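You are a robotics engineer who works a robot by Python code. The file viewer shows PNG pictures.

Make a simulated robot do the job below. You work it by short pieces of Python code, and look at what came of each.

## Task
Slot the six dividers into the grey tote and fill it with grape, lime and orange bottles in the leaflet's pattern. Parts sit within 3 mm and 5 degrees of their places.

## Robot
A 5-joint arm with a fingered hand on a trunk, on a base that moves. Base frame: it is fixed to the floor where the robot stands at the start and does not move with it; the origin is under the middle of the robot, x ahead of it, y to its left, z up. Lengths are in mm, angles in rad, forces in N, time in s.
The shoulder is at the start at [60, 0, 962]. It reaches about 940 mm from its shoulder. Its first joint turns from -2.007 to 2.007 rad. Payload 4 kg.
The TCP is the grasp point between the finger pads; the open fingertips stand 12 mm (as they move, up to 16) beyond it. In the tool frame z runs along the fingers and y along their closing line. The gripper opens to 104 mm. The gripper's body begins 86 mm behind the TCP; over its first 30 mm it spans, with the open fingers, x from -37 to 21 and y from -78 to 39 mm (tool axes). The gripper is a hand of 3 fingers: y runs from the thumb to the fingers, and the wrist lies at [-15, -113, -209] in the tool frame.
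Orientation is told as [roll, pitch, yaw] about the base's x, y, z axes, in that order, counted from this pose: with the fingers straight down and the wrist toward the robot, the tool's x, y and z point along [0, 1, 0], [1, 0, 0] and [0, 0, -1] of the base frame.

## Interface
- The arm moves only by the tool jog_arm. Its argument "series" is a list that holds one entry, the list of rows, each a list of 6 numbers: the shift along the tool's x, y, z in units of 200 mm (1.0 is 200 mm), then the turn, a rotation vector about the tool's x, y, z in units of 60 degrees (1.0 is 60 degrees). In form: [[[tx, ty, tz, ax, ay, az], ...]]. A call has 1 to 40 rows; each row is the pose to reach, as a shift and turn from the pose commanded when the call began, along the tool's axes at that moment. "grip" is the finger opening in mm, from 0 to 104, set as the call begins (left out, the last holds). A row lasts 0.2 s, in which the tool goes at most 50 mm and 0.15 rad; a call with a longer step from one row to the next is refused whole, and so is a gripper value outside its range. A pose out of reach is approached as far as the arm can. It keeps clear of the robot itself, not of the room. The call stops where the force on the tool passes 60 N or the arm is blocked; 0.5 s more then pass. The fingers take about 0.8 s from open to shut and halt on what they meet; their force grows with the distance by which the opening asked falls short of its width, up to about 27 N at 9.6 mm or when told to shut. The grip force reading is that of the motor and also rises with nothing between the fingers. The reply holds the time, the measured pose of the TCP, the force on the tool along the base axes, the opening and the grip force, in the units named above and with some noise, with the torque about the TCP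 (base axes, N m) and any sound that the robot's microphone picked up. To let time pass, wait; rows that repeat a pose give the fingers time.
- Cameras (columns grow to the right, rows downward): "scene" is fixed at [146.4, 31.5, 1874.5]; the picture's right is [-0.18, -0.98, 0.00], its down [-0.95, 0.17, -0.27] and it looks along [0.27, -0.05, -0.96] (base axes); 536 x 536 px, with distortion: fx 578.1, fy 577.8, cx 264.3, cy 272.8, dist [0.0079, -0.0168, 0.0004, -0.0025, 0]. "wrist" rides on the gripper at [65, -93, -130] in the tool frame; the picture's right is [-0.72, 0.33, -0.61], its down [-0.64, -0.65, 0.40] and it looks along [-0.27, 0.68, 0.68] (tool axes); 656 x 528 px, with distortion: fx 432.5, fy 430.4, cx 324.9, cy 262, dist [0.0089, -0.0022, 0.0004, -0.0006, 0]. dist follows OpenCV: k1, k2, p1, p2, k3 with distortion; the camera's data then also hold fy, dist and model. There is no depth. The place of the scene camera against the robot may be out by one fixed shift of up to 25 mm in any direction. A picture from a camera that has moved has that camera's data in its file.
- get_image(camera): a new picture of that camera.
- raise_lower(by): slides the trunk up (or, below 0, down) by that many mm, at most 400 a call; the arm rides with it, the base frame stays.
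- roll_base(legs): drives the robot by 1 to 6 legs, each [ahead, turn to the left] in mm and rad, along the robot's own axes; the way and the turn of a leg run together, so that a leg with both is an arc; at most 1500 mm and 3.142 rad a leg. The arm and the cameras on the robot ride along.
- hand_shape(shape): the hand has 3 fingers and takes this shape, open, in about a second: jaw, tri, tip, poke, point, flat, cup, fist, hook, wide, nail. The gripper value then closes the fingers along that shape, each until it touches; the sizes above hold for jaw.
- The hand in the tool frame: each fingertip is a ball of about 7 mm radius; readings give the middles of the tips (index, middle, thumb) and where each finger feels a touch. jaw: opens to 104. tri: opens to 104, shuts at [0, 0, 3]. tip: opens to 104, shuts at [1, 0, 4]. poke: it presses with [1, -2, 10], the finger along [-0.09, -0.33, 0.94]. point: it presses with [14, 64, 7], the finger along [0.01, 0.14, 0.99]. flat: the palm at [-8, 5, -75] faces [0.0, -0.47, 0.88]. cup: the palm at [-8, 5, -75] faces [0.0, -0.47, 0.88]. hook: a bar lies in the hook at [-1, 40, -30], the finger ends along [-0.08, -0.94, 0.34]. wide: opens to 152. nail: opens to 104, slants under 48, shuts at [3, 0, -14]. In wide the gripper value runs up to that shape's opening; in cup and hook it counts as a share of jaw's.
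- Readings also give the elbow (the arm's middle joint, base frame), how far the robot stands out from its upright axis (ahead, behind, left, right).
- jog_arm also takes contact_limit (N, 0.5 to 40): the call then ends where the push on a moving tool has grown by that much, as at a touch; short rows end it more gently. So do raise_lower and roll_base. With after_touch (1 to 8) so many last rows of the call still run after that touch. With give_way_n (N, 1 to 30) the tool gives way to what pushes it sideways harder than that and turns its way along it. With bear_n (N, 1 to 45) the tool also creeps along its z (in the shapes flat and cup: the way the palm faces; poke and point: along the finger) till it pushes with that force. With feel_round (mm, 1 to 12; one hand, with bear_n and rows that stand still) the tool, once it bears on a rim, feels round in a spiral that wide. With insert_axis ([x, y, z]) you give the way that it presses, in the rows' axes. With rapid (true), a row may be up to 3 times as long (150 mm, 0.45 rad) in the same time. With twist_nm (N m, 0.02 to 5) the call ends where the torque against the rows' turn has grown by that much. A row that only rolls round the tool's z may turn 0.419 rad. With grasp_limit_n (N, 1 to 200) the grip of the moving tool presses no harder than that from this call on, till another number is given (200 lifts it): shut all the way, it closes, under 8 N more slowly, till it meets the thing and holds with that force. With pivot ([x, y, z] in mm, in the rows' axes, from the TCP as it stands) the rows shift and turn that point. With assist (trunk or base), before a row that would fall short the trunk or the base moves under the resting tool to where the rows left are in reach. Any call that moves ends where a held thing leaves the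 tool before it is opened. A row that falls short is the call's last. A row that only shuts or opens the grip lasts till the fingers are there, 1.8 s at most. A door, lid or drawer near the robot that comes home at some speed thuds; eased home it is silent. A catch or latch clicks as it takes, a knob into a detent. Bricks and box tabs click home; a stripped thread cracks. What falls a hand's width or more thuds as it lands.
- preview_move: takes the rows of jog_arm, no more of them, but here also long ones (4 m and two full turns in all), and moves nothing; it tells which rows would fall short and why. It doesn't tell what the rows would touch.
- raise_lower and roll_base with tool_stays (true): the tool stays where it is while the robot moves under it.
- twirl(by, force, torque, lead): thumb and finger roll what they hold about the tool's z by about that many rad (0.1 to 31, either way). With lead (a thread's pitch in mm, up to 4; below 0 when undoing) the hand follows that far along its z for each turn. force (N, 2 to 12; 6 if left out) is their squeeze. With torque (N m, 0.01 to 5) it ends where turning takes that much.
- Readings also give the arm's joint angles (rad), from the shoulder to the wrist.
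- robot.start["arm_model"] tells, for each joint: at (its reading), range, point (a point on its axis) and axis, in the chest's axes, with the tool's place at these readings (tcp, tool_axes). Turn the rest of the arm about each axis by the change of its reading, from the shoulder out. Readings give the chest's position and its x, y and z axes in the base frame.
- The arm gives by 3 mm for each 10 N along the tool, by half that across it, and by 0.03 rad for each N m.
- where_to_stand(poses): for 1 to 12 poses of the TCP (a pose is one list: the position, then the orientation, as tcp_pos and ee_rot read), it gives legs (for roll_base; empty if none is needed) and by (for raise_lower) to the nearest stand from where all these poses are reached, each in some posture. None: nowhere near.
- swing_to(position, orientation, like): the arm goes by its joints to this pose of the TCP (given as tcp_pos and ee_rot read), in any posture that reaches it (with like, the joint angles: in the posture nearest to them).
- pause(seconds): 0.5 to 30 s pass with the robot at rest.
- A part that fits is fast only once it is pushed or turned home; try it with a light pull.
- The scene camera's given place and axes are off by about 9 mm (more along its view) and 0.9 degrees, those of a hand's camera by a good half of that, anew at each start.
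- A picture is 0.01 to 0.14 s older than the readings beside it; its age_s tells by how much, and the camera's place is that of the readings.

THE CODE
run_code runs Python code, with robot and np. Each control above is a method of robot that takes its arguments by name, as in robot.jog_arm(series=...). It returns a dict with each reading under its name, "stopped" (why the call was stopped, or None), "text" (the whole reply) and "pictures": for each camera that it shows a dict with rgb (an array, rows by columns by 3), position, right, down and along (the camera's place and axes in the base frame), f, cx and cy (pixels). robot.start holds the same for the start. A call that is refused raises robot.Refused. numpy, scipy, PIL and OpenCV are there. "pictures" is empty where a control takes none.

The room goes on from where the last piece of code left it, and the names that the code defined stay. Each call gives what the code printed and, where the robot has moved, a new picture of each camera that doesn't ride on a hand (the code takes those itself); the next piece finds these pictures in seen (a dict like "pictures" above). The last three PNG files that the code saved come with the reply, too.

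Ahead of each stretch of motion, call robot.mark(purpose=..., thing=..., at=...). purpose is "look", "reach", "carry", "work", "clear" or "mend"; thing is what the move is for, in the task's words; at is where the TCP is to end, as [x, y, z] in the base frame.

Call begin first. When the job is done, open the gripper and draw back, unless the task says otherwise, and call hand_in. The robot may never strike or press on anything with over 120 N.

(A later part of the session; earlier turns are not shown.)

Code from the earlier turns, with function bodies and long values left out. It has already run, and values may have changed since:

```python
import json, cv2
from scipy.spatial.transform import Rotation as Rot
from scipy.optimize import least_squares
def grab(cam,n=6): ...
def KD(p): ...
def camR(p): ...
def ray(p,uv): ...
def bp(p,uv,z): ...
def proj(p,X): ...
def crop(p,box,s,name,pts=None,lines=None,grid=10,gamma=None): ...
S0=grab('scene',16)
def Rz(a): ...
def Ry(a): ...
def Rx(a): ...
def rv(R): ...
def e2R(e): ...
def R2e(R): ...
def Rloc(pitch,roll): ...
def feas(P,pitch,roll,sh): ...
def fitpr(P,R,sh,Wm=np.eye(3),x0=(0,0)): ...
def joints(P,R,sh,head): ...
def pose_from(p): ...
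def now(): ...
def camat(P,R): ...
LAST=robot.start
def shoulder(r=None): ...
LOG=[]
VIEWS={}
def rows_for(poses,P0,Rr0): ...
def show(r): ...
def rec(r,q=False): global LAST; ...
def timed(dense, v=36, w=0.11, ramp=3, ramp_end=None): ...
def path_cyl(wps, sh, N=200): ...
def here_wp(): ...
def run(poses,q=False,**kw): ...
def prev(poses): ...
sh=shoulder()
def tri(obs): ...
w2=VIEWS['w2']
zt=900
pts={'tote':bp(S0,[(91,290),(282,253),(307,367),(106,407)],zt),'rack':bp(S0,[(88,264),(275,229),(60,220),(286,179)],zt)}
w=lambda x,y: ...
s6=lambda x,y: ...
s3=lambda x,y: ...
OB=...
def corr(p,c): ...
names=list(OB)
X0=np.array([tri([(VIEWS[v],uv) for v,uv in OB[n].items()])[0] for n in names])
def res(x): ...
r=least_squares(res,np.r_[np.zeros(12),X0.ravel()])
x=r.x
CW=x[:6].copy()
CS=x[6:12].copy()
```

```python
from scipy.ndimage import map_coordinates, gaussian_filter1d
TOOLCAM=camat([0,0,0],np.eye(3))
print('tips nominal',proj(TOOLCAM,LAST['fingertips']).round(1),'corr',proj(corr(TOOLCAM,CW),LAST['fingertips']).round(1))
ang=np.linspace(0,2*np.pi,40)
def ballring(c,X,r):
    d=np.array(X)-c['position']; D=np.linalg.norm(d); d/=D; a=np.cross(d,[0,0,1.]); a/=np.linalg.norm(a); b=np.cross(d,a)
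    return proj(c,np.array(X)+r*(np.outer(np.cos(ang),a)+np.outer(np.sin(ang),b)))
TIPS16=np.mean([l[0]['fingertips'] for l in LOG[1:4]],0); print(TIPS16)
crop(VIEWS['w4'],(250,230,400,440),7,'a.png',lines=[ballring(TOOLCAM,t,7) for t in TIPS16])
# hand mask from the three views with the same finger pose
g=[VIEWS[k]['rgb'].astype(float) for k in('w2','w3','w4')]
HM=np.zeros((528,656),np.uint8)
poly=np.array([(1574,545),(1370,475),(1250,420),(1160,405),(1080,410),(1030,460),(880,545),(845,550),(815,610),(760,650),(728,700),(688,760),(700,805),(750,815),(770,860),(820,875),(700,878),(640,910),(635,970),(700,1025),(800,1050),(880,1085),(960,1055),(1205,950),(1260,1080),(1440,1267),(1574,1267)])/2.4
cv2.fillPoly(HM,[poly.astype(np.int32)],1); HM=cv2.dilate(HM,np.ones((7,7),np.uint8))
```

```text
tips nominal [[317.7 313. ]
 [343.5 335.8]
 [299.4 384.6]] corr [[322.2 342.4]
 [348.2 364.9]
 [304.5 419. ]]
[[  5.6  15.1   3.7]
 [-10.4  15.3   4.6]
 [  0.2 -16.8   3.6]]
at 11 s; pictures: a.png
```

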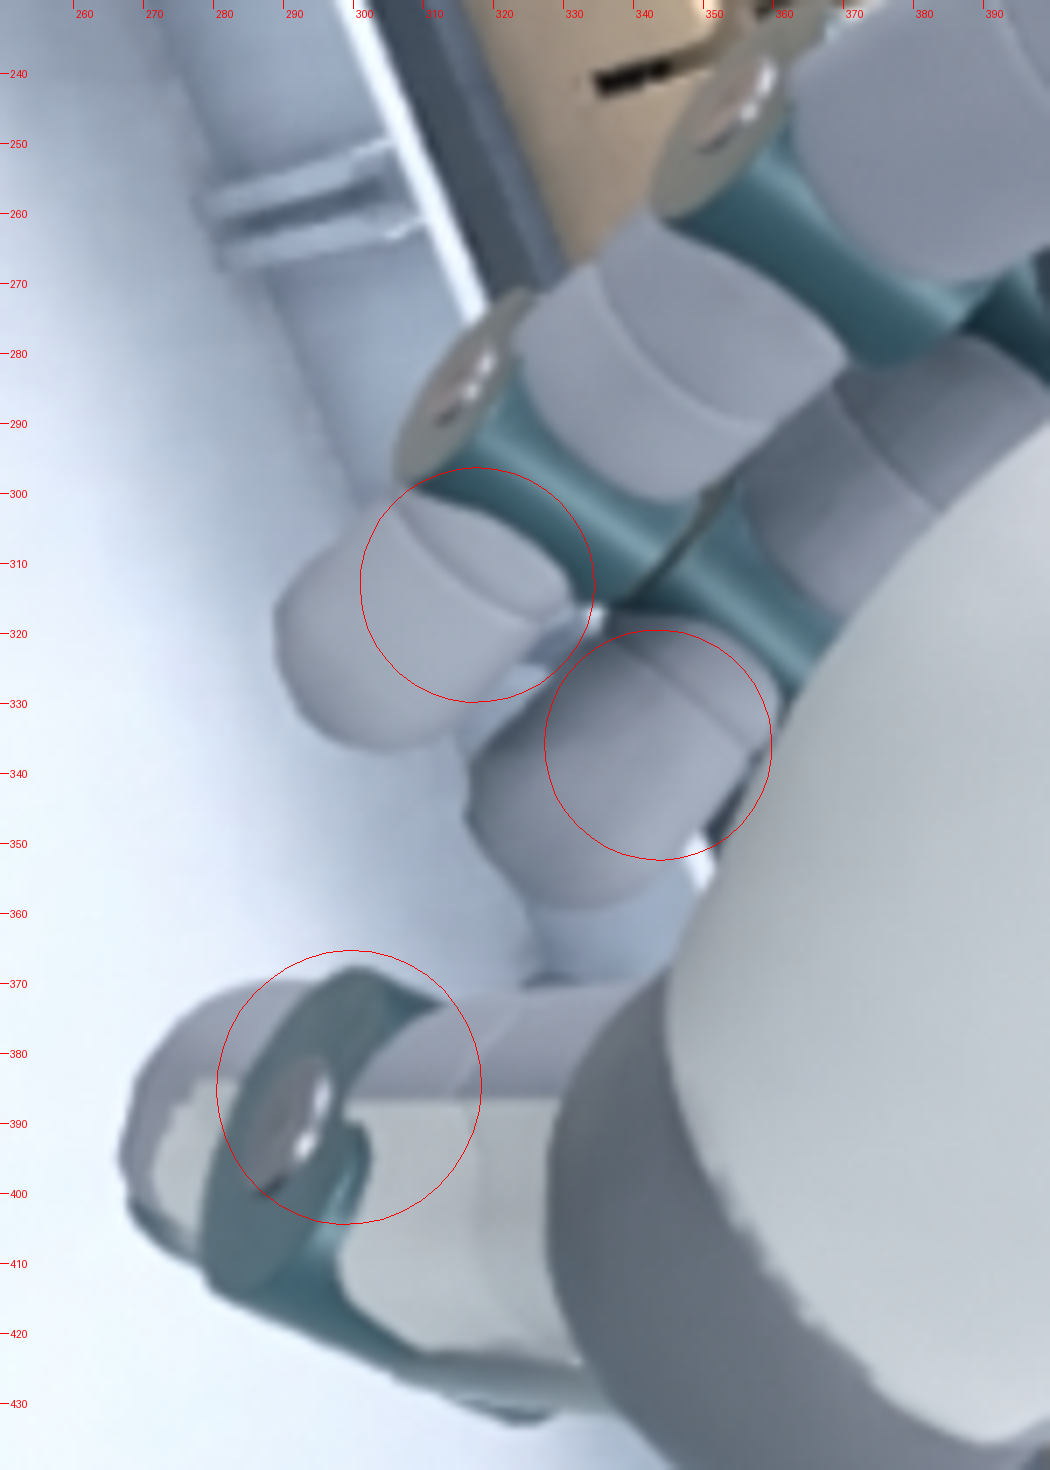

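```python
TIPOBS=np.array([(305,320.3),(333,343.3),(288,391.)])
def gray(p):
    if 'g' not in p: p['g']=p['rgb'].astype(float).mean(2)
    return p['g']
def band(p,cam,A,B,n,half=5,mask=None,img=None,maxw=9):
    # find both edges of a bright band near the projected line AB
    G=gray(p) if img is None else img; H,W=G.shape; out=[]
    for t in np.linspace(0,1,n):
        X=A+(B-A)*t
        if ((X-cam['position'])@cam['along'])<30: continue
        c=proj(cam,X)[0]; d=proj(cam,X+(B-A)*1e-3)[0]-c; d/=np.linalg.norm(d); nn=np.array([-d[1],d[0]])
        if not(8<c[0]<W-9 and 8<c[1]<H-9): continue
        if mask is not None and mask[int(c[1]),int(c[0])]: continue
        s=np.arange(-half-5,half+5.01,.125); pr=0
        for k in(-2,-1,0,1,2):
            q=c+np.outer(s,nn)+k*d; pr=pr+map_coordinates(G,[q[:,1],q[:,0]],order=1,mode='nearest')/5
        pr=gaussian_filter1d(pr,3); gr=np.gradient(pr,s); m=np.abs(s)<=half
        k=int(2.5*8); rid=pr-np.maximum(np.roll(pr,k),np.roll(pr,-k)); i=np.argmax(np.where(m,rid,-1e9))
        if rid[i]<4: continue
        w_=int(maxw*4); lo=max(i-w_,0); i1=lo+np.argmax(gr[lo:i]); i2=i+np.argmin(gr[i:i+w_])
        if gr[i1]<4 or gr[i2]>-4: continue
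        out.append(c+nn*(s[i1]+s[i2])/2)
    return np.array(out).reshape(-1,2)
def capfit(p,c0,rad):
    a=p['rgb'].astype(float); pts=[]; ref=a[int(c0[1])-1:int(c0[1])+2,int(c0[0])-1:int(c0[0])+2].mean((0,1))
    D=np.linalg.norm(a-ref,axis=2)
    for t in np.linspace(0,2*np.pi,48,endpoint=False):
        s=np.arange(2,rad*1.6,.125); q=c0+np.outer(s,[np.cos(t),np.sin(t)])
        if (q<0).any() or q[:,0].max()>D.shape[1]-1 or q[:,1].max()>D.shape[0]-1: continue
        pr=map_coordinates(D,[q[:,1],q[:,0]],order=1); i=np.argmax(pr>22)
        if pr[i]<=22: continue
        gr=np.gradient(gaussian_filter1d(pr,3)); lo=max(i-6,0); j=lo+np.argmax(gr[lo:i+12]); pts.append(q[j])
    return np.array(pts)
capS={'O1':(944,360),'O2':(1074,335),'O3':(1204,305),'G1':(981,503),'G2':(1114,478),'O4':(1247,454),'G3':(1005,653),'G4':(1156,629),'G5':(1292,603),'P1':(1038,817),'P2':(1198,787),'P3':(1338,760),'P4':(1099,979),'P5':(1244,952),'P6':(1388,915)}
capW={'w2':{'O1':(229,68),'O2':(478,138),'O3':(680,186),'G1':(216,338),'G2':(481,383),'O4':(691,417),'G3':(177,630),'G4':(483,651),'G5':(703,658),'P1':(138,985),'P2':(484,950),'P6':(735,1207)},'w3':{'P1':(811,1098),'P2':(1004,1196),'G5':(1215,1030)}}
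CAPS=list(capS); CAPOBS=[]
for n in CAPS: CAPOBS.append(('s0',n,capfit(S0,s3(*capS[n]),11)))
for v in capW:
    for n,c in capW[v].items(): CAPOBS.append((v,n,capfit(VIEWS[v],w(*c),28)))
PL=['L1','L2','3L','3R','4L','4R']
PAR={'tx':358,'ty':106,'tyaw':0.015,'tz':868,'tL':345,'tW':208,'pz':886,'LL':337,'SL':201,'cz':936,'cr':16}
for n,(a,b) in zip(PL,[(503,106),(535,107),(564,214),(571,2),(595,215),(599,1)]): PAR[n+'x']=a;PAR[n+'y']=b;PAR[n+'a']=0.015
for n in CAPS:
    q=bp(corr(S0,CS),s3(*capS[n]),936)[0]; PAR[n+'x'],PAR[n+'y']=q[:2]
for i in range(6): PAR['cw%d'%i]=CW[i]; PAR['cs%d'%i]=CS[i]
def T2W(m,u,v,z=0): return np.array([m['tx'],m['ty'],m['tz']])+Rz(m['tyaw'])@[u,v,z]
def geom(m):
    P={'tFL':T2W(m,m['tW']/2,m['tL']/2),'tFR':T2W(m,m['tW']/2,-m['tL']/2),'tNL':T2W(m,-m['tW']/2,m['tL']/2),'tNR':T2W(m,-m['tW']/2,-m['tL']/2)}
    L={'F':('tFL','tFR'),'N':('tNL','tNR'),'Lf':('tFL','tNL'),'Rt':('tFR','tNR')}
    for n in PL:
        l=m['LL'] if n[0]=='L' else m['SL']; c=np.array([m[n+'x'],m[n+'y'],m['pz']]); d=Rz(m[n+'a'])@[0,l/2,0]
        P[n+'l']=c+d;P[n+'r']=c-d; L[n]=(n+'l',n+'r')
    return P,L
def cw(m): return np.array([m['cw%d'%i] for i in range(6)])
def cs(m): return np.array([m['cs%d'%i] for i in range(6)])
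def camof(m,v):
    c=corr(VIEWS[v],cw(m) if v[0]=='w' else cs(m))
    if v+'dx' in m:
        Q=Rz(m[v+'da']); o=VIEWS[v]['position']; c['position']=o+Q@(c['position']-o)+[m[v+'dx'],m[v+'dy'],0]
        for k in('right','down','along'): c[k]=Q@c[k]
    return c
LINEOBS=[]
def resid(m,parts=False):
    cams={v:camof(m,v) for v in VIEWS}; P,L=geom(m); r={}
    r['prior']=np.r_[cw(m)[:3]/3.5,cw(m)[3:]/0.006,cs(m)[:3]/16,cs(m)[3:]/0.011]
    r['tips']=((proj(corr(TOOLCAM,cw(m)),TIPS16)-TIPOBS)/1.5).ravel()
    r['pts']=np.concatenate([(proj(cams[v],P[n])[0]-uv)/0.8 for n in OB if n in P for v,uv in OB[n].items()])
    for v,n,q in LINEOBS:
        c=cams[v]; nn=np.cross(P[L[n][0]]-c['position'],P[L[n][1]]-c['position']); nn/=np.linalg.norm(nn)
        r[v+n]=ray(c,q)@nn*c['f']/0.25*min(1,np.sqrt(6/len(q)))
    for v,n,q in CAPOBS:
        c=cams[v]; X=bp(c,q,m['cz']); D=np.linalg.norm(X[0]-c['position'])
        r[v+'c'+n]=(np.linalg.norm(X[:,:2]-[m[n+'x'],m[n+'y']],axis=1)-m['cr'])*c['f']/D/0.3*np.sqrt(6/len(q))
    for f in EXTRA: r.update(f(m,cams))
    return r if parts else np.concatenate(list(r.values()))
EXTRA=[]
def solve(m,keys=None):
    keys=keys or list(m); sc=np.array([0.003 if(k.endswith('a') or k=='tyaw' or k[:3] in('cw3','cw4','cw5','cs3','cs4','cs5')) else 1 for k in keys])
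    r=least_squares(lambda x:resid({**m,**dict(zip(keys,x))}),[m[k] for k in keys],x_scale=sc,loss='soft_l1',f_scale=0.7,max_nfev=40)
    sd=np.sqrt(np.diag(np.linalg.pinv(r.jac.T@r.jac)))
    return {**m,**dict(zip(keys,r.x))},dict(zip(keys,sd))
def measure_lines(m,views,skip=(),half=3):
    P,L=geom(m); out=[]
    for v in views:
        c=camof(m,v)
        for n,(a,b) in L.items():
            if n in skip: continue
            A,B=P[a],P[b]; q=band(VIEWS[v],c,A+(B-A)*.03,B+(A-B)*.03,40,half=half,mask=HM if v[0]=='w' else None,maxw=5 if v[0]=='s' else 9)
            if len(q)>=3: out.append((v,n,q))
    return out
M,sd=solve(PAR)
LINEOBS=measure_lines(M,['s0','w3','w4'])
M,sd=solve(M)
def report(M,sd):
    print({k:(round(float(v),4 if abs(v)<.1 else 1),round(float(sd.get(k,0)),4 if abs(v)<.1 else 1)) for k,v in M.items()})
    print({k:round(float(np.median(np.abs(v))),2) for k,v in resid(M,True).items()})
report(M,sd); print(resid(M,True)['tips']*1.5)
def overlay(m,v,name,box=None,s=2.4,extra=()):
    c=camof(m,v); P,L=geom(m); H,W=VIEWS[v]['rgb'].shape[:2]
    ls=[proj(c,np.linspace(P[a],P[b],12)) for a,b in L.values()]+[proj(c,e) for e in extra]
    ls=[l for l in ls if np.abs(l).max()<5000]
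    pts=[q for vv,n,q in LINEOBS+CAPOBS if vv==v]
    crop(VIEWS[v],box or (0,0,W,H),s,name,lines=ls,pts=np.concatenate(pts) if pts else None,grid=40)
overlay(M,'w3','a.png'); overlay(M,'w4','b.png'); overlay(M,'s0','c.png',(40,80,490,430),3.5)
```

```text
{'tx': (362.9, 1.4), 'ty': (106.2, 1.6), 'tyaw': (0.0063, 0.0037), 'tz': (875.6, 4.2), 'tL': (348.9, 1.1), 'tW': (209.6, 0.7), 'pz': (889.9, 4.2), 'LL': (341.2, 1.4), 'SL': (202.2, 0.9), 'cz': (940.2, 4.0), 'cr': (18.3, 0.1), 'L1x': (511.5, 1.8), 'L1y': (107.4, 2.2), 'L1a': (0.0061, 0.0037), 'L2x': (542.7, 1.9), 'L2y': (107.6, 2.3), 'L2a': (0.0062, 0.0037), '3Lx': (573.2, 2.3), '3Ly': (216.3, 2.4), '3La': (0.0068, 0.004), '3Rx': (574.6, 1.8), '3Ry': (-0.8, 2.5), '3Ra': (0.0065, 0.004), '4Lx': (604.5, 2.4), '4Ly': (216.6, 2.5), '4La': (0.0073, 0.0041), '4Rx': (605.9, 1.9), '4Ry': (-0.7, 2.6), '4Ra': (0.0061, 0.004), 'O1x': (691.3, 1.6), 'O1y': (-171.5, 3.0), 'O2x': (691.8, 1.6), 'O2y': (-254.6, 3.1), 'O3x': (696.5, 1.6), 'O3y': (-338.9, 3.2), 'G1x': (592.6, 1.4), 'G1y': (-172.1, 2.6), 'G2x': (593.3, 1.3), 'G2y': (-255.2, 2.7), 'O4x': (594.1, 1.4), 'O4y': (-338.3, 2.8), 'G3x': (496.5, 1.1), 'G3y': (-166.1, 2.2), 'G4x': (494.7, 1.1), 'G4y': (-255.8, 2.3), 'G5x': (495.0, 1.2), 'G5y': (-338.9, 2.5), 'P1x': (396.3, 0.9), 'P1y': (-162.3, 1.9), 'P2x': (396.1, 1.0), 'P2y': (-256.4, 2.0), 'P3x': (396.8, 1.1), 'P3y': (-339.3, 2.1), 'P4x': (297.1, 0.7), 'P4y': (-174.1, 1.6), 'P5x': (297.5, 0.8), 'P5y': (-257.0, 1.7), 'P6x': (301.8, 1.0), 'P6y': (-342.1, 1.8), 'cw0': (3.5, 0.7), 'cs0': (-3.7, 2.3), 'cw1': (-17.0, 1.3), 'cs1': (-19.5, 2.2), 'cw2': (-1.8, 4.0), 'cs2': (-8.0, 3.6), 'cw3': (0.002, 0.0016), 'cs3': (-0.0064, 0.002), 'cw4': (0.0043, 0.0014), 'cs4': (0.0107, 0.0024), 'cw5': (0.0044, 0.0034), 'cs5': (0.0089, 0.0035)}
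{'prior': 0.73, 'tips': 11.5, 'pts': 0.33, 's0F': 0.16, 's0N': 0.13, 's0Lf': 0.12, 's0Rt': 0.17, 's0L1': 0.09, 's0L2': 0.06, 's03L': 0.03, 's03R': 0.07, 's04L': 0.04, 's04R': 0.06, 'w3F': 0.13, 'w3Rt': 0.18, 'w3L1': 0.06, 'w3L2': 0.06, 'w33L': 0.05, 'w33R': 0.09, 'w34L': 0.05, 'w34R': 0.03, 'w4F': 0.24, 'w4N': 0.07, 'w4Lf': 0.1, 'w4Rt': 0.37, 'w4L1': 0.2, 'w4L2': 0.16, 'w43L': 0.05, 'w43R': 0.09, 'w44L': 0.05, 'w44R': 0.05, 's0cO1': 0.19, 's0cO2': 0.1, 's0cO3': 0.12, 's0cG1': 0.21, 's0cG2': 0.15, 's0cO4': 0.16, 's0cG3': 0.15, 's0cG4': 0.14, 's0cG5': 0.19, 's0cP1': 0.2, 's0cP2': 0.14, 's0cP3': 0.13, 's0cP4': 0.21, 's0cP5': 0.15, 's0cP6': 0.22, 'w2cO1': 0.26, 'w2cO2': 0.42, 'w2cO3': 0.32, 'w2cG1': 0.3, 'w2cG2': 0.21, 'w2cO4': 0.15, 'w2cG3': 0.25, 'w2cG4': 0.19, 'w2cG5': 0.28, 'w2cP1': 0.26, 'w2cP2': 0.24, 'w2cP6': 0.29, 'w3cP1': 0.2, 'w3cP2': 0.21, 'w3cG5': 0.42}
[ 2.88 33.16  0.82 31.62  1.06 38.57]
at 11 s; pictures: a.png, b.png, c.png
```

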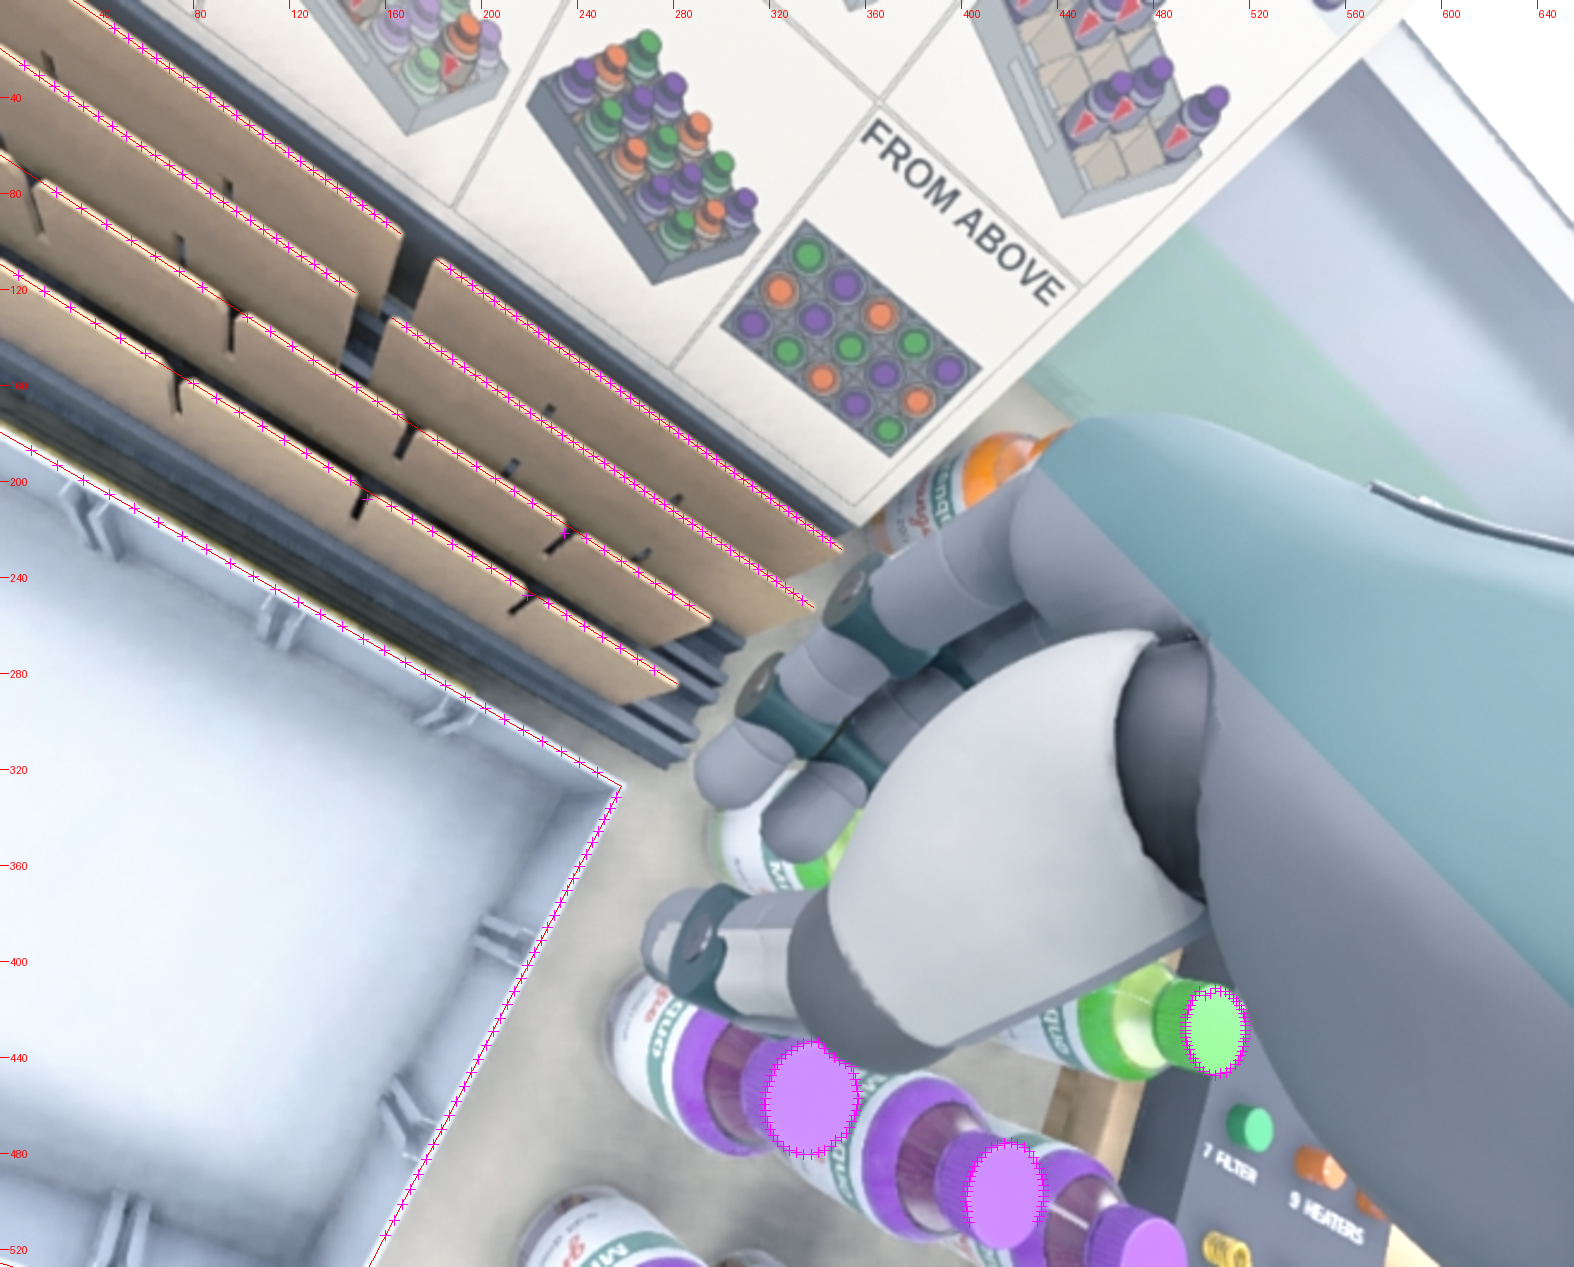

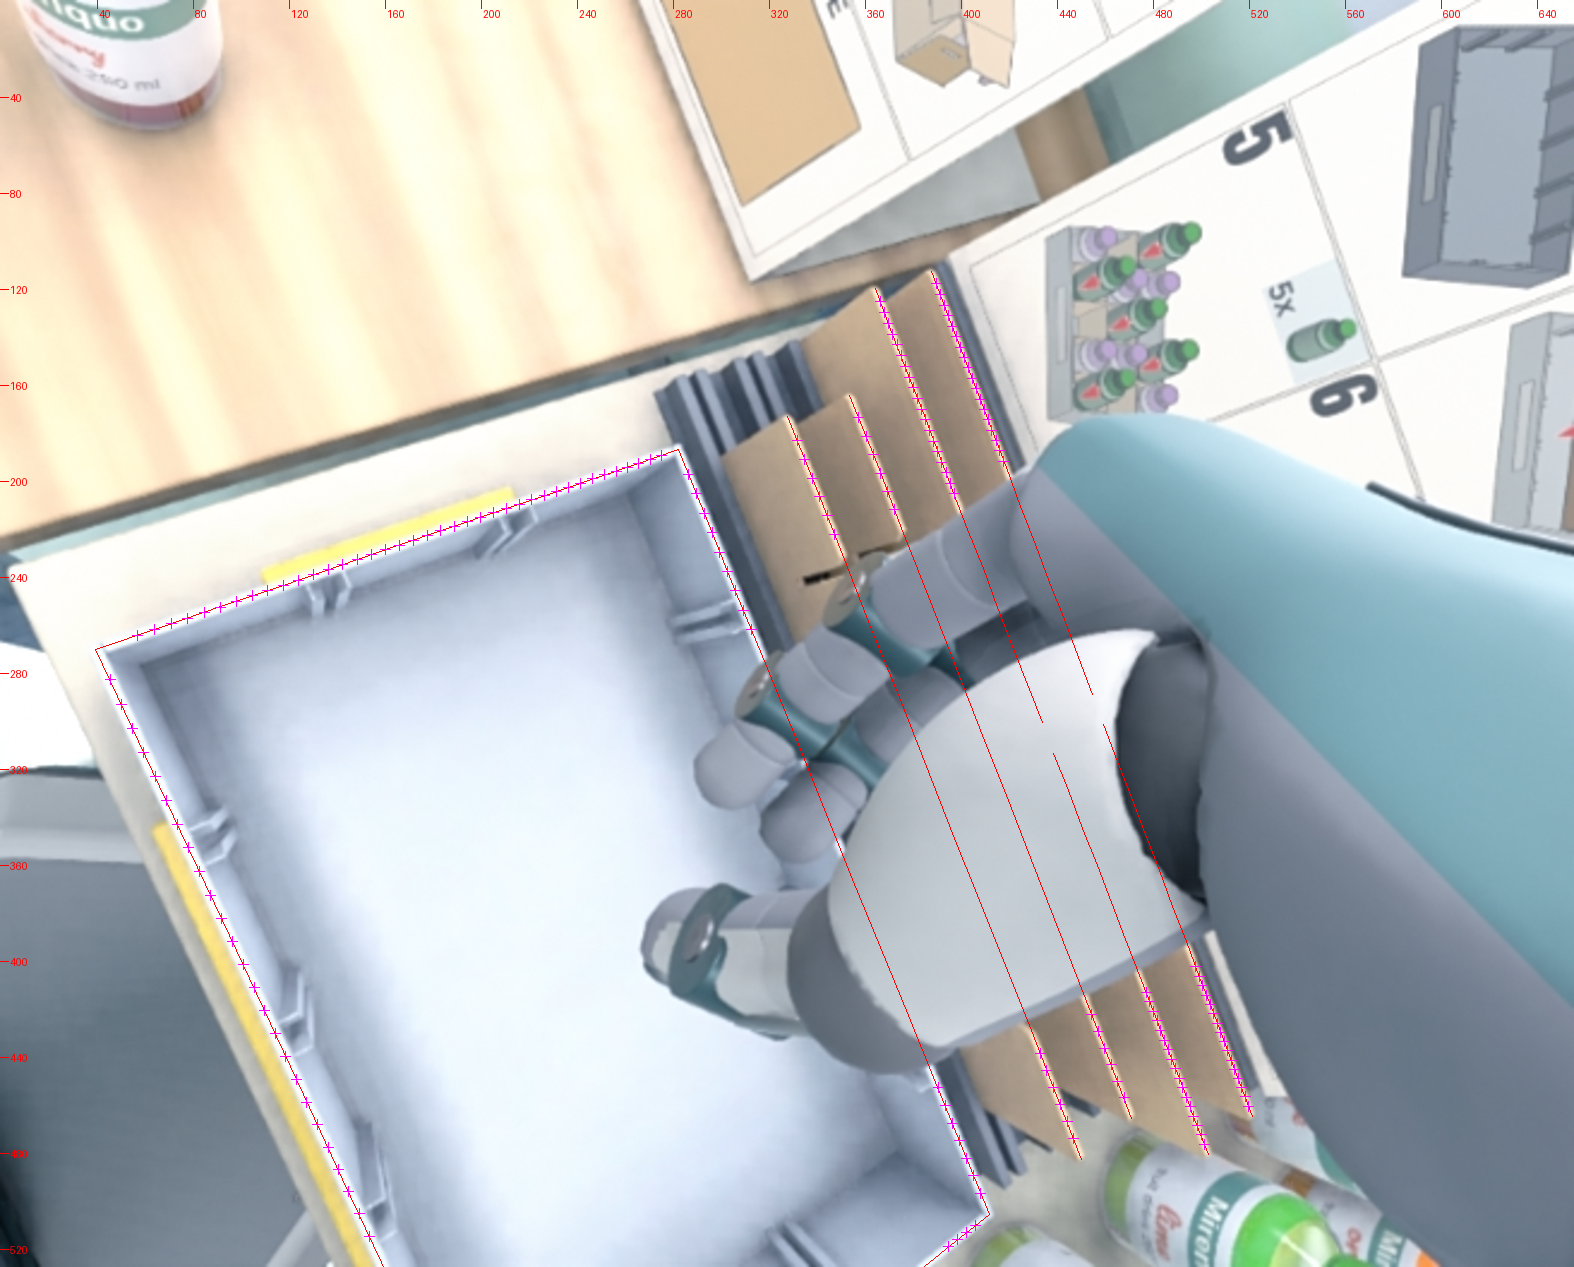

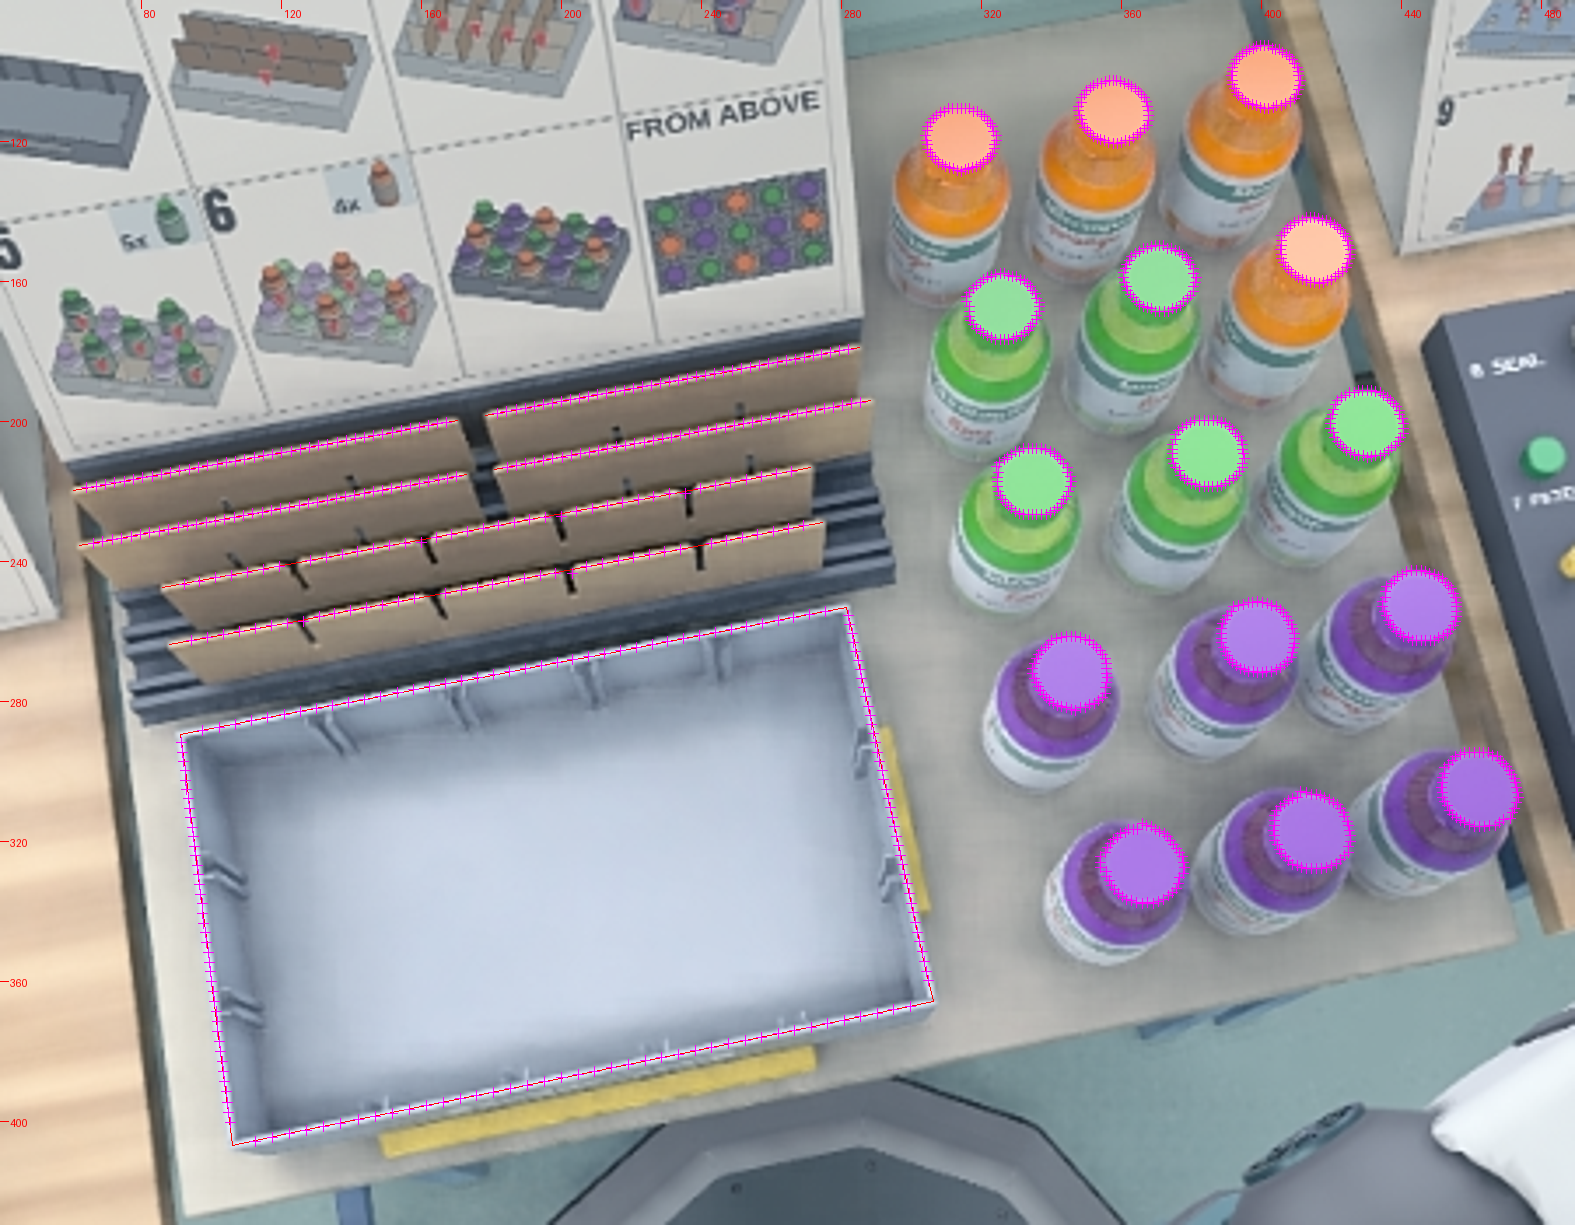

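```python
def camof(m,v):
    c=corr(VIEWS[v],cw(m) if v[0]=='w' else cs(m))
    if v+'_0' in m:
        e=np.array([m[v+'_%d'%i] for i in range(6)]); o=pose_from(VIEWS[v])[0]
        Q=Rot.from_rotvec(e[3:]/1000).as_matrix(); c['position']=o+Q@(c['position']-o)+e[:3]
        for k in('right','down','along'): c[k]=Q@c[k]
    return c
VS={}
def viewprior(m,cams):
    return {'vp':np.concatenate([np.array([m[v+'_%d'%i] for i in range(6)])/VS[v] for v in VS])}
EXTRA=[viewprior]
def solve(m,keys=None):
    keys=keys or list(m); sc=np.array([0.003 if(k.endswith('a') or k=='tyaw' or k[:3] in('cw3','cw4','cw5','cs3','cs4','cs5')) else 1 for k in keys])
    def f(x):
        r=resid({**m,**dict(zip(keys,x))},True)
        return np.concatenate([v if k in('prior','tips','vp') else np.sign(v)*np.sqrt(2*.49*(np.sqrt(1+v*v/.49)-1)) for k,v in r.items()])
    r=least_squares(f,[m[k] for k in keys],x_scale=sc,max_nfev=30)
    sd=np.sqrt(np.diag(np.linalg.pinv(r.jac.T@r.jac)))
    print('cost',round(r.cost,1))
    return {**m,**dict(zip(keys,r.x))},dict(zip(keys,sd))
for v in('w2','w3','w4'):
    VS[v]=np.array([1,1,1,3,3,3.])
    for i in range(6): M[v+'_%d'%i]=0.
M,sd=solve(M); report(M,sd); print(resid(M,True)['tips']*1.5)
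for r_,P,R in LOG: print(P.round(1),r_['tcp_pos'],R2e(R).round(4).tolist(),r_['ee_rot'],r_['joint angles'],r_['chest position'])
```

```text
cost 121.9
{'tx': (353.6, 1.1), 'ty': (97.9, 1.1), 'tyaw': (0.0015, 0.0033), 'tz': (889.9, 3.2), 'tL': (336.7, 1.3), 'tW': (202.5, 0.8), 'pz': (903.0, 3.2), 'LL': (329.7, 1.5), 'SL': (195.4, 0.9), 'cz': (951.1, 3.0), 'cr': (17.7, 0.1), 'L1x': (497.5, 1.3), 'L1y': (98.2, 1.4), 'L1a': (0.0007, 0.0034), 'L2x': (527.6, 1.4), 'L2y': (98.3, 1.5), 'L2a': (0.0007, 0.0034), '3Lx': (557.7, 1.7), '3Ly': (203.3, 1.6), '3La': (0.0011, 0.0038), '3Rx': (557.9, 1.4), '3Ry': (-6.5, 1.6), '3Ra': (0.0009, 0.0037), '4Lx': (587.9, 1.8), '4Ly': (203.5, 1.6), '4La': (0.0017, 0.0039), '4Rx': (588.1, 1.5), '4Ry': (-6.6, 1.7), '4Ra': (0.0002, 0.0037), 'O1x': (669.5, 1.7), 'O1y': (-172.4, 2.1), 'O2x': (669.4, 1.8), 'O2y': (-252.6, 2.3), 'O3x': (673.4, 1.9), 'O3y': (-333.9, 2.6), 'G1x': (574.1, 1.3), 'G1y': (-172.4, 1.9), 'G2x': (574.2, 1.4), 'G2y': (-252.6, 2.1), 'O4x': (574.4, 1.5), 'O4y': (-332.6, 2.4), 'G3x': (481.4, 1.0), 'G3y': (-166.1, 1.7), 'G4x': (479.0, 1.1), 'G4y': (-252.6, 1.9), 'G5x': (479.0, 1.2), 'G5y': (-332.6, 2.2), 'P1x': (384.7, 0.9), 'P1y': (-161.9, 1.5), 'P2x': (384.0, 1.0), 'P2y': (-252.6, 1.8), 'P3x': (384.1, 1.2), 'P3y': (-332.4, 2.1), 'P4x': (288.8, 0.9), 'P4y': (-172.8, 1.5), 'P5x': (288.7, 1.0), 'P5y': (-252.7, 1.7), 'P6x': (292.7, 1.2), 'P6y': (-334.5, 2.0), 'cw0': (4.5, 0.5), 'cs0': (6.0, 3.0), 'cw1': (-3.4, 0.7), 'cs1': (-10.8, 2.7), 'cw2': (-3.5, 2.5), 'cs2': (12.0, 3.1), 'cw3': (0.0009, 0.0025), 'cs3': (-0.0052, 0.0028), 'cw4': (0.0029, 0.0023), 'cs4': (0.0077, 0.003), 'cw5': (0.009, 0.0032), 'cs5': (0.0147, 0.0032), 'w2_0': (0.3, 0.9), 'w2_1': (0.2, 0.9), 'w2_2': (-0.9, 0.7), 'w2_3': (1.1, 2.3), 'w2_4': (-1.0, 2.1), 'w2_5': (-1.6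, 1.8), 'w3_0': (1.1, 0.6), 'w3_1': (0.1, 0.6), 'w3_2': (0.4, 0.7), 'w3_3': (-0.3, 2.0), 'w3_4': (-0.6, 2.2), 'w3_5': (0.0503, 1.7664), 'w4_0': (-1.4, 0.9), 'w4_1': (-0.2, 0.9), 'w4_2': (0.5, 0.8), 'w4_3': (-0.6, 2.1), 'w4_4': (-0.0592, 2.3403), 'w4_5': (-0.5, 1.8)}
{'prior': 0.72, 'tips': 0.39, 'pts': 0.32, 's0F': 0.11, 's0N': 0.05, 's0Lf': 0.13, 's0Rt': 0.06, 's0L1': 0.06, 's0L2': 0.06, 's03L': 0.03, 's03R': 0.03, 's04L': 0.05, 's04R': 0.03, 'w3F': 0.08, 'w3Rt': 0.08, 'w3L1': 0.06, 'w3L2': 0.05, 'w33L': 0.04, 'w33R': 0.04, 'w34L': 0.03, 'w34R': 0.05, 'w4F': 0.09, 'w4N': 0.06, 'w4Lf': 0.08, 'w4Rt': 0.02, 'w4L1': 0.19, 'w4L2': 0.16, 'w43L': 0.04, 'w43R': 0.06, 'w44L': 0.08, 'w44R': 0.08, 's0cO1': 0.15, 's0cO2': 0.1, 's0cO3': 0.13, 's0cG1': 0.21, 's0cG2': 0.15, 's0cO4': 0.13, 's0cG3': 0.16, 's0cG4': 0.15, 's0cG5': 0.14, 's0cP1': 0.23, 's0cP2': 0.13, 's0cP3': 0.13, 's0cP4': 0.21, 's0cP5': 0.15, 's0cP6': 0.14, 'w2cO1': 0.31, 'w2cO2': 0.4, 'w2cO3': 0.34, 'w2cG1': 0.28, 'w2cG2': 0.24, 'w2cO4': 0.13, 'w2cG3': 0.24, 'w2cG4': 0.18, 'w2cG5': 0.22, 'w2cP1': 0.29, 'w2cP2': 0.2, 'w2cP6': 0.28, 'w3cP1': 0.24, 'w3cP2': 0.27, 'w3cG5': 0.28, 'vp': 0.25}
[ 1.62  0.19 -0.53 -0.82  0.09  0.65]
[ 288.8 -580.2 1218.3] [289.0, -580.6, 1218.7] [-0.0115, 0.0001, -1.2046] [-0.009, -0.001, -1.206] [1.218, 0.365, 0.0, 1.417, 0.0, 0.716, -0.016] [0.3, -0.1, 1161.7]
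[ 409.9 -250.9 1131.8] [408.9, -250.9, 1131.6] [0.0019, 0.2955, -0.6548] [-0.002, 0.294, -0.657] [0.658, 0.044, 0.0, 2.018, 0.0, 0.728, 0.0] [0.3, 0.1, 1161.7]
[ 411.9  -28.9 1115.3] [412.5, -28.0, 1115.6] [0.0025, 0.3519, -0.1297] [0.002, 0.351, -0.132] [0.126, -0.12, 0.0, 2.238, 0.0, 0.73, 0.005] [0.4, 0.1, 1161.7]
[ 351.3  174.9 1099.9] [350.1, 174.1, 1100.6] [-0.0003, 0.4541, 0.4996] [-0.001, 0.453, 0.498] [-0.496, -0.077, 0.0, 2.234, 0.0, 0.792, -0.003] [0.3, 0.1, 1161.7]
at 11 s; pictures: none, as the robot has not moved
```

```python
def scaleprior(m,cams):
    return {'sp':np.array([(m['4Lx']+m['4Rx'])/2-m['L1x']-90,m['O2x']-m['P5x']-380,m['O4y']-m['G1y']+160])/0.25}
EXTRA=[viewprior,scaleprior]
M,sd=solve(M); print({k:round(float(M[k]),4) for k in list(M)[:29]},cw(M))
C={v:camof(M,v) for v in VIEWS}
for n in('tabNL','tabFR'): print(n,tri([(C[v],uv) for v,uv in OB[n].items()]))
crop(VIEWS['w4'],(110,195,240,275),12,'a.png',grid=5,gamma=1)
crop(VIEWS['w3'],(10,135,150,280),10,'b.png',grid=5,gamma=1)
crop(VIEWS['w4'],(250,100,410,290),8,'c.png',grid=5,gamma=1)
```

```text
cost 122.6
{'tx': 353.4305, 'ty': 97.8473, 'tyaw': 0.0017, 'tz': 890.9487, 'tL': 336.0404, 'tW': 202.076, 'pz': 904.1961, 'LL': 328.9549, 'SL': 194.94, 'cz': 951.8078, 'cr': 17.6706, 'L1x': 496.9329, 'L1y': 98.2177, 'L1a': 0.0011, 'L2x': 526.9701, 'L2y': 98.3057, 'L2a': 0.0011, '3Lx': 556.962, '3Ly': 203.0464, '3La': 0.0015, '3Rx': 557.1945, '3Ry': -6.2242, '3Ra': 0.0013, '4Lx': 587.0816, '4Ly': 203.2163, '4La': 0.0021, '4Rx': 587.3128, '4Ry': -6.3457, '4Ra': 0.0007} [ 4.47 -3.44 -3.81  0.    0.    0.01]
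tabNL (array([229.14, 313.34, 811.25]), [0.5, 0.5])
tabFR (array([ 801.29, -380.99,  823.76]), [2.8, 2.8])
at 11 s; pictures: a.png, b.png, c.png
```

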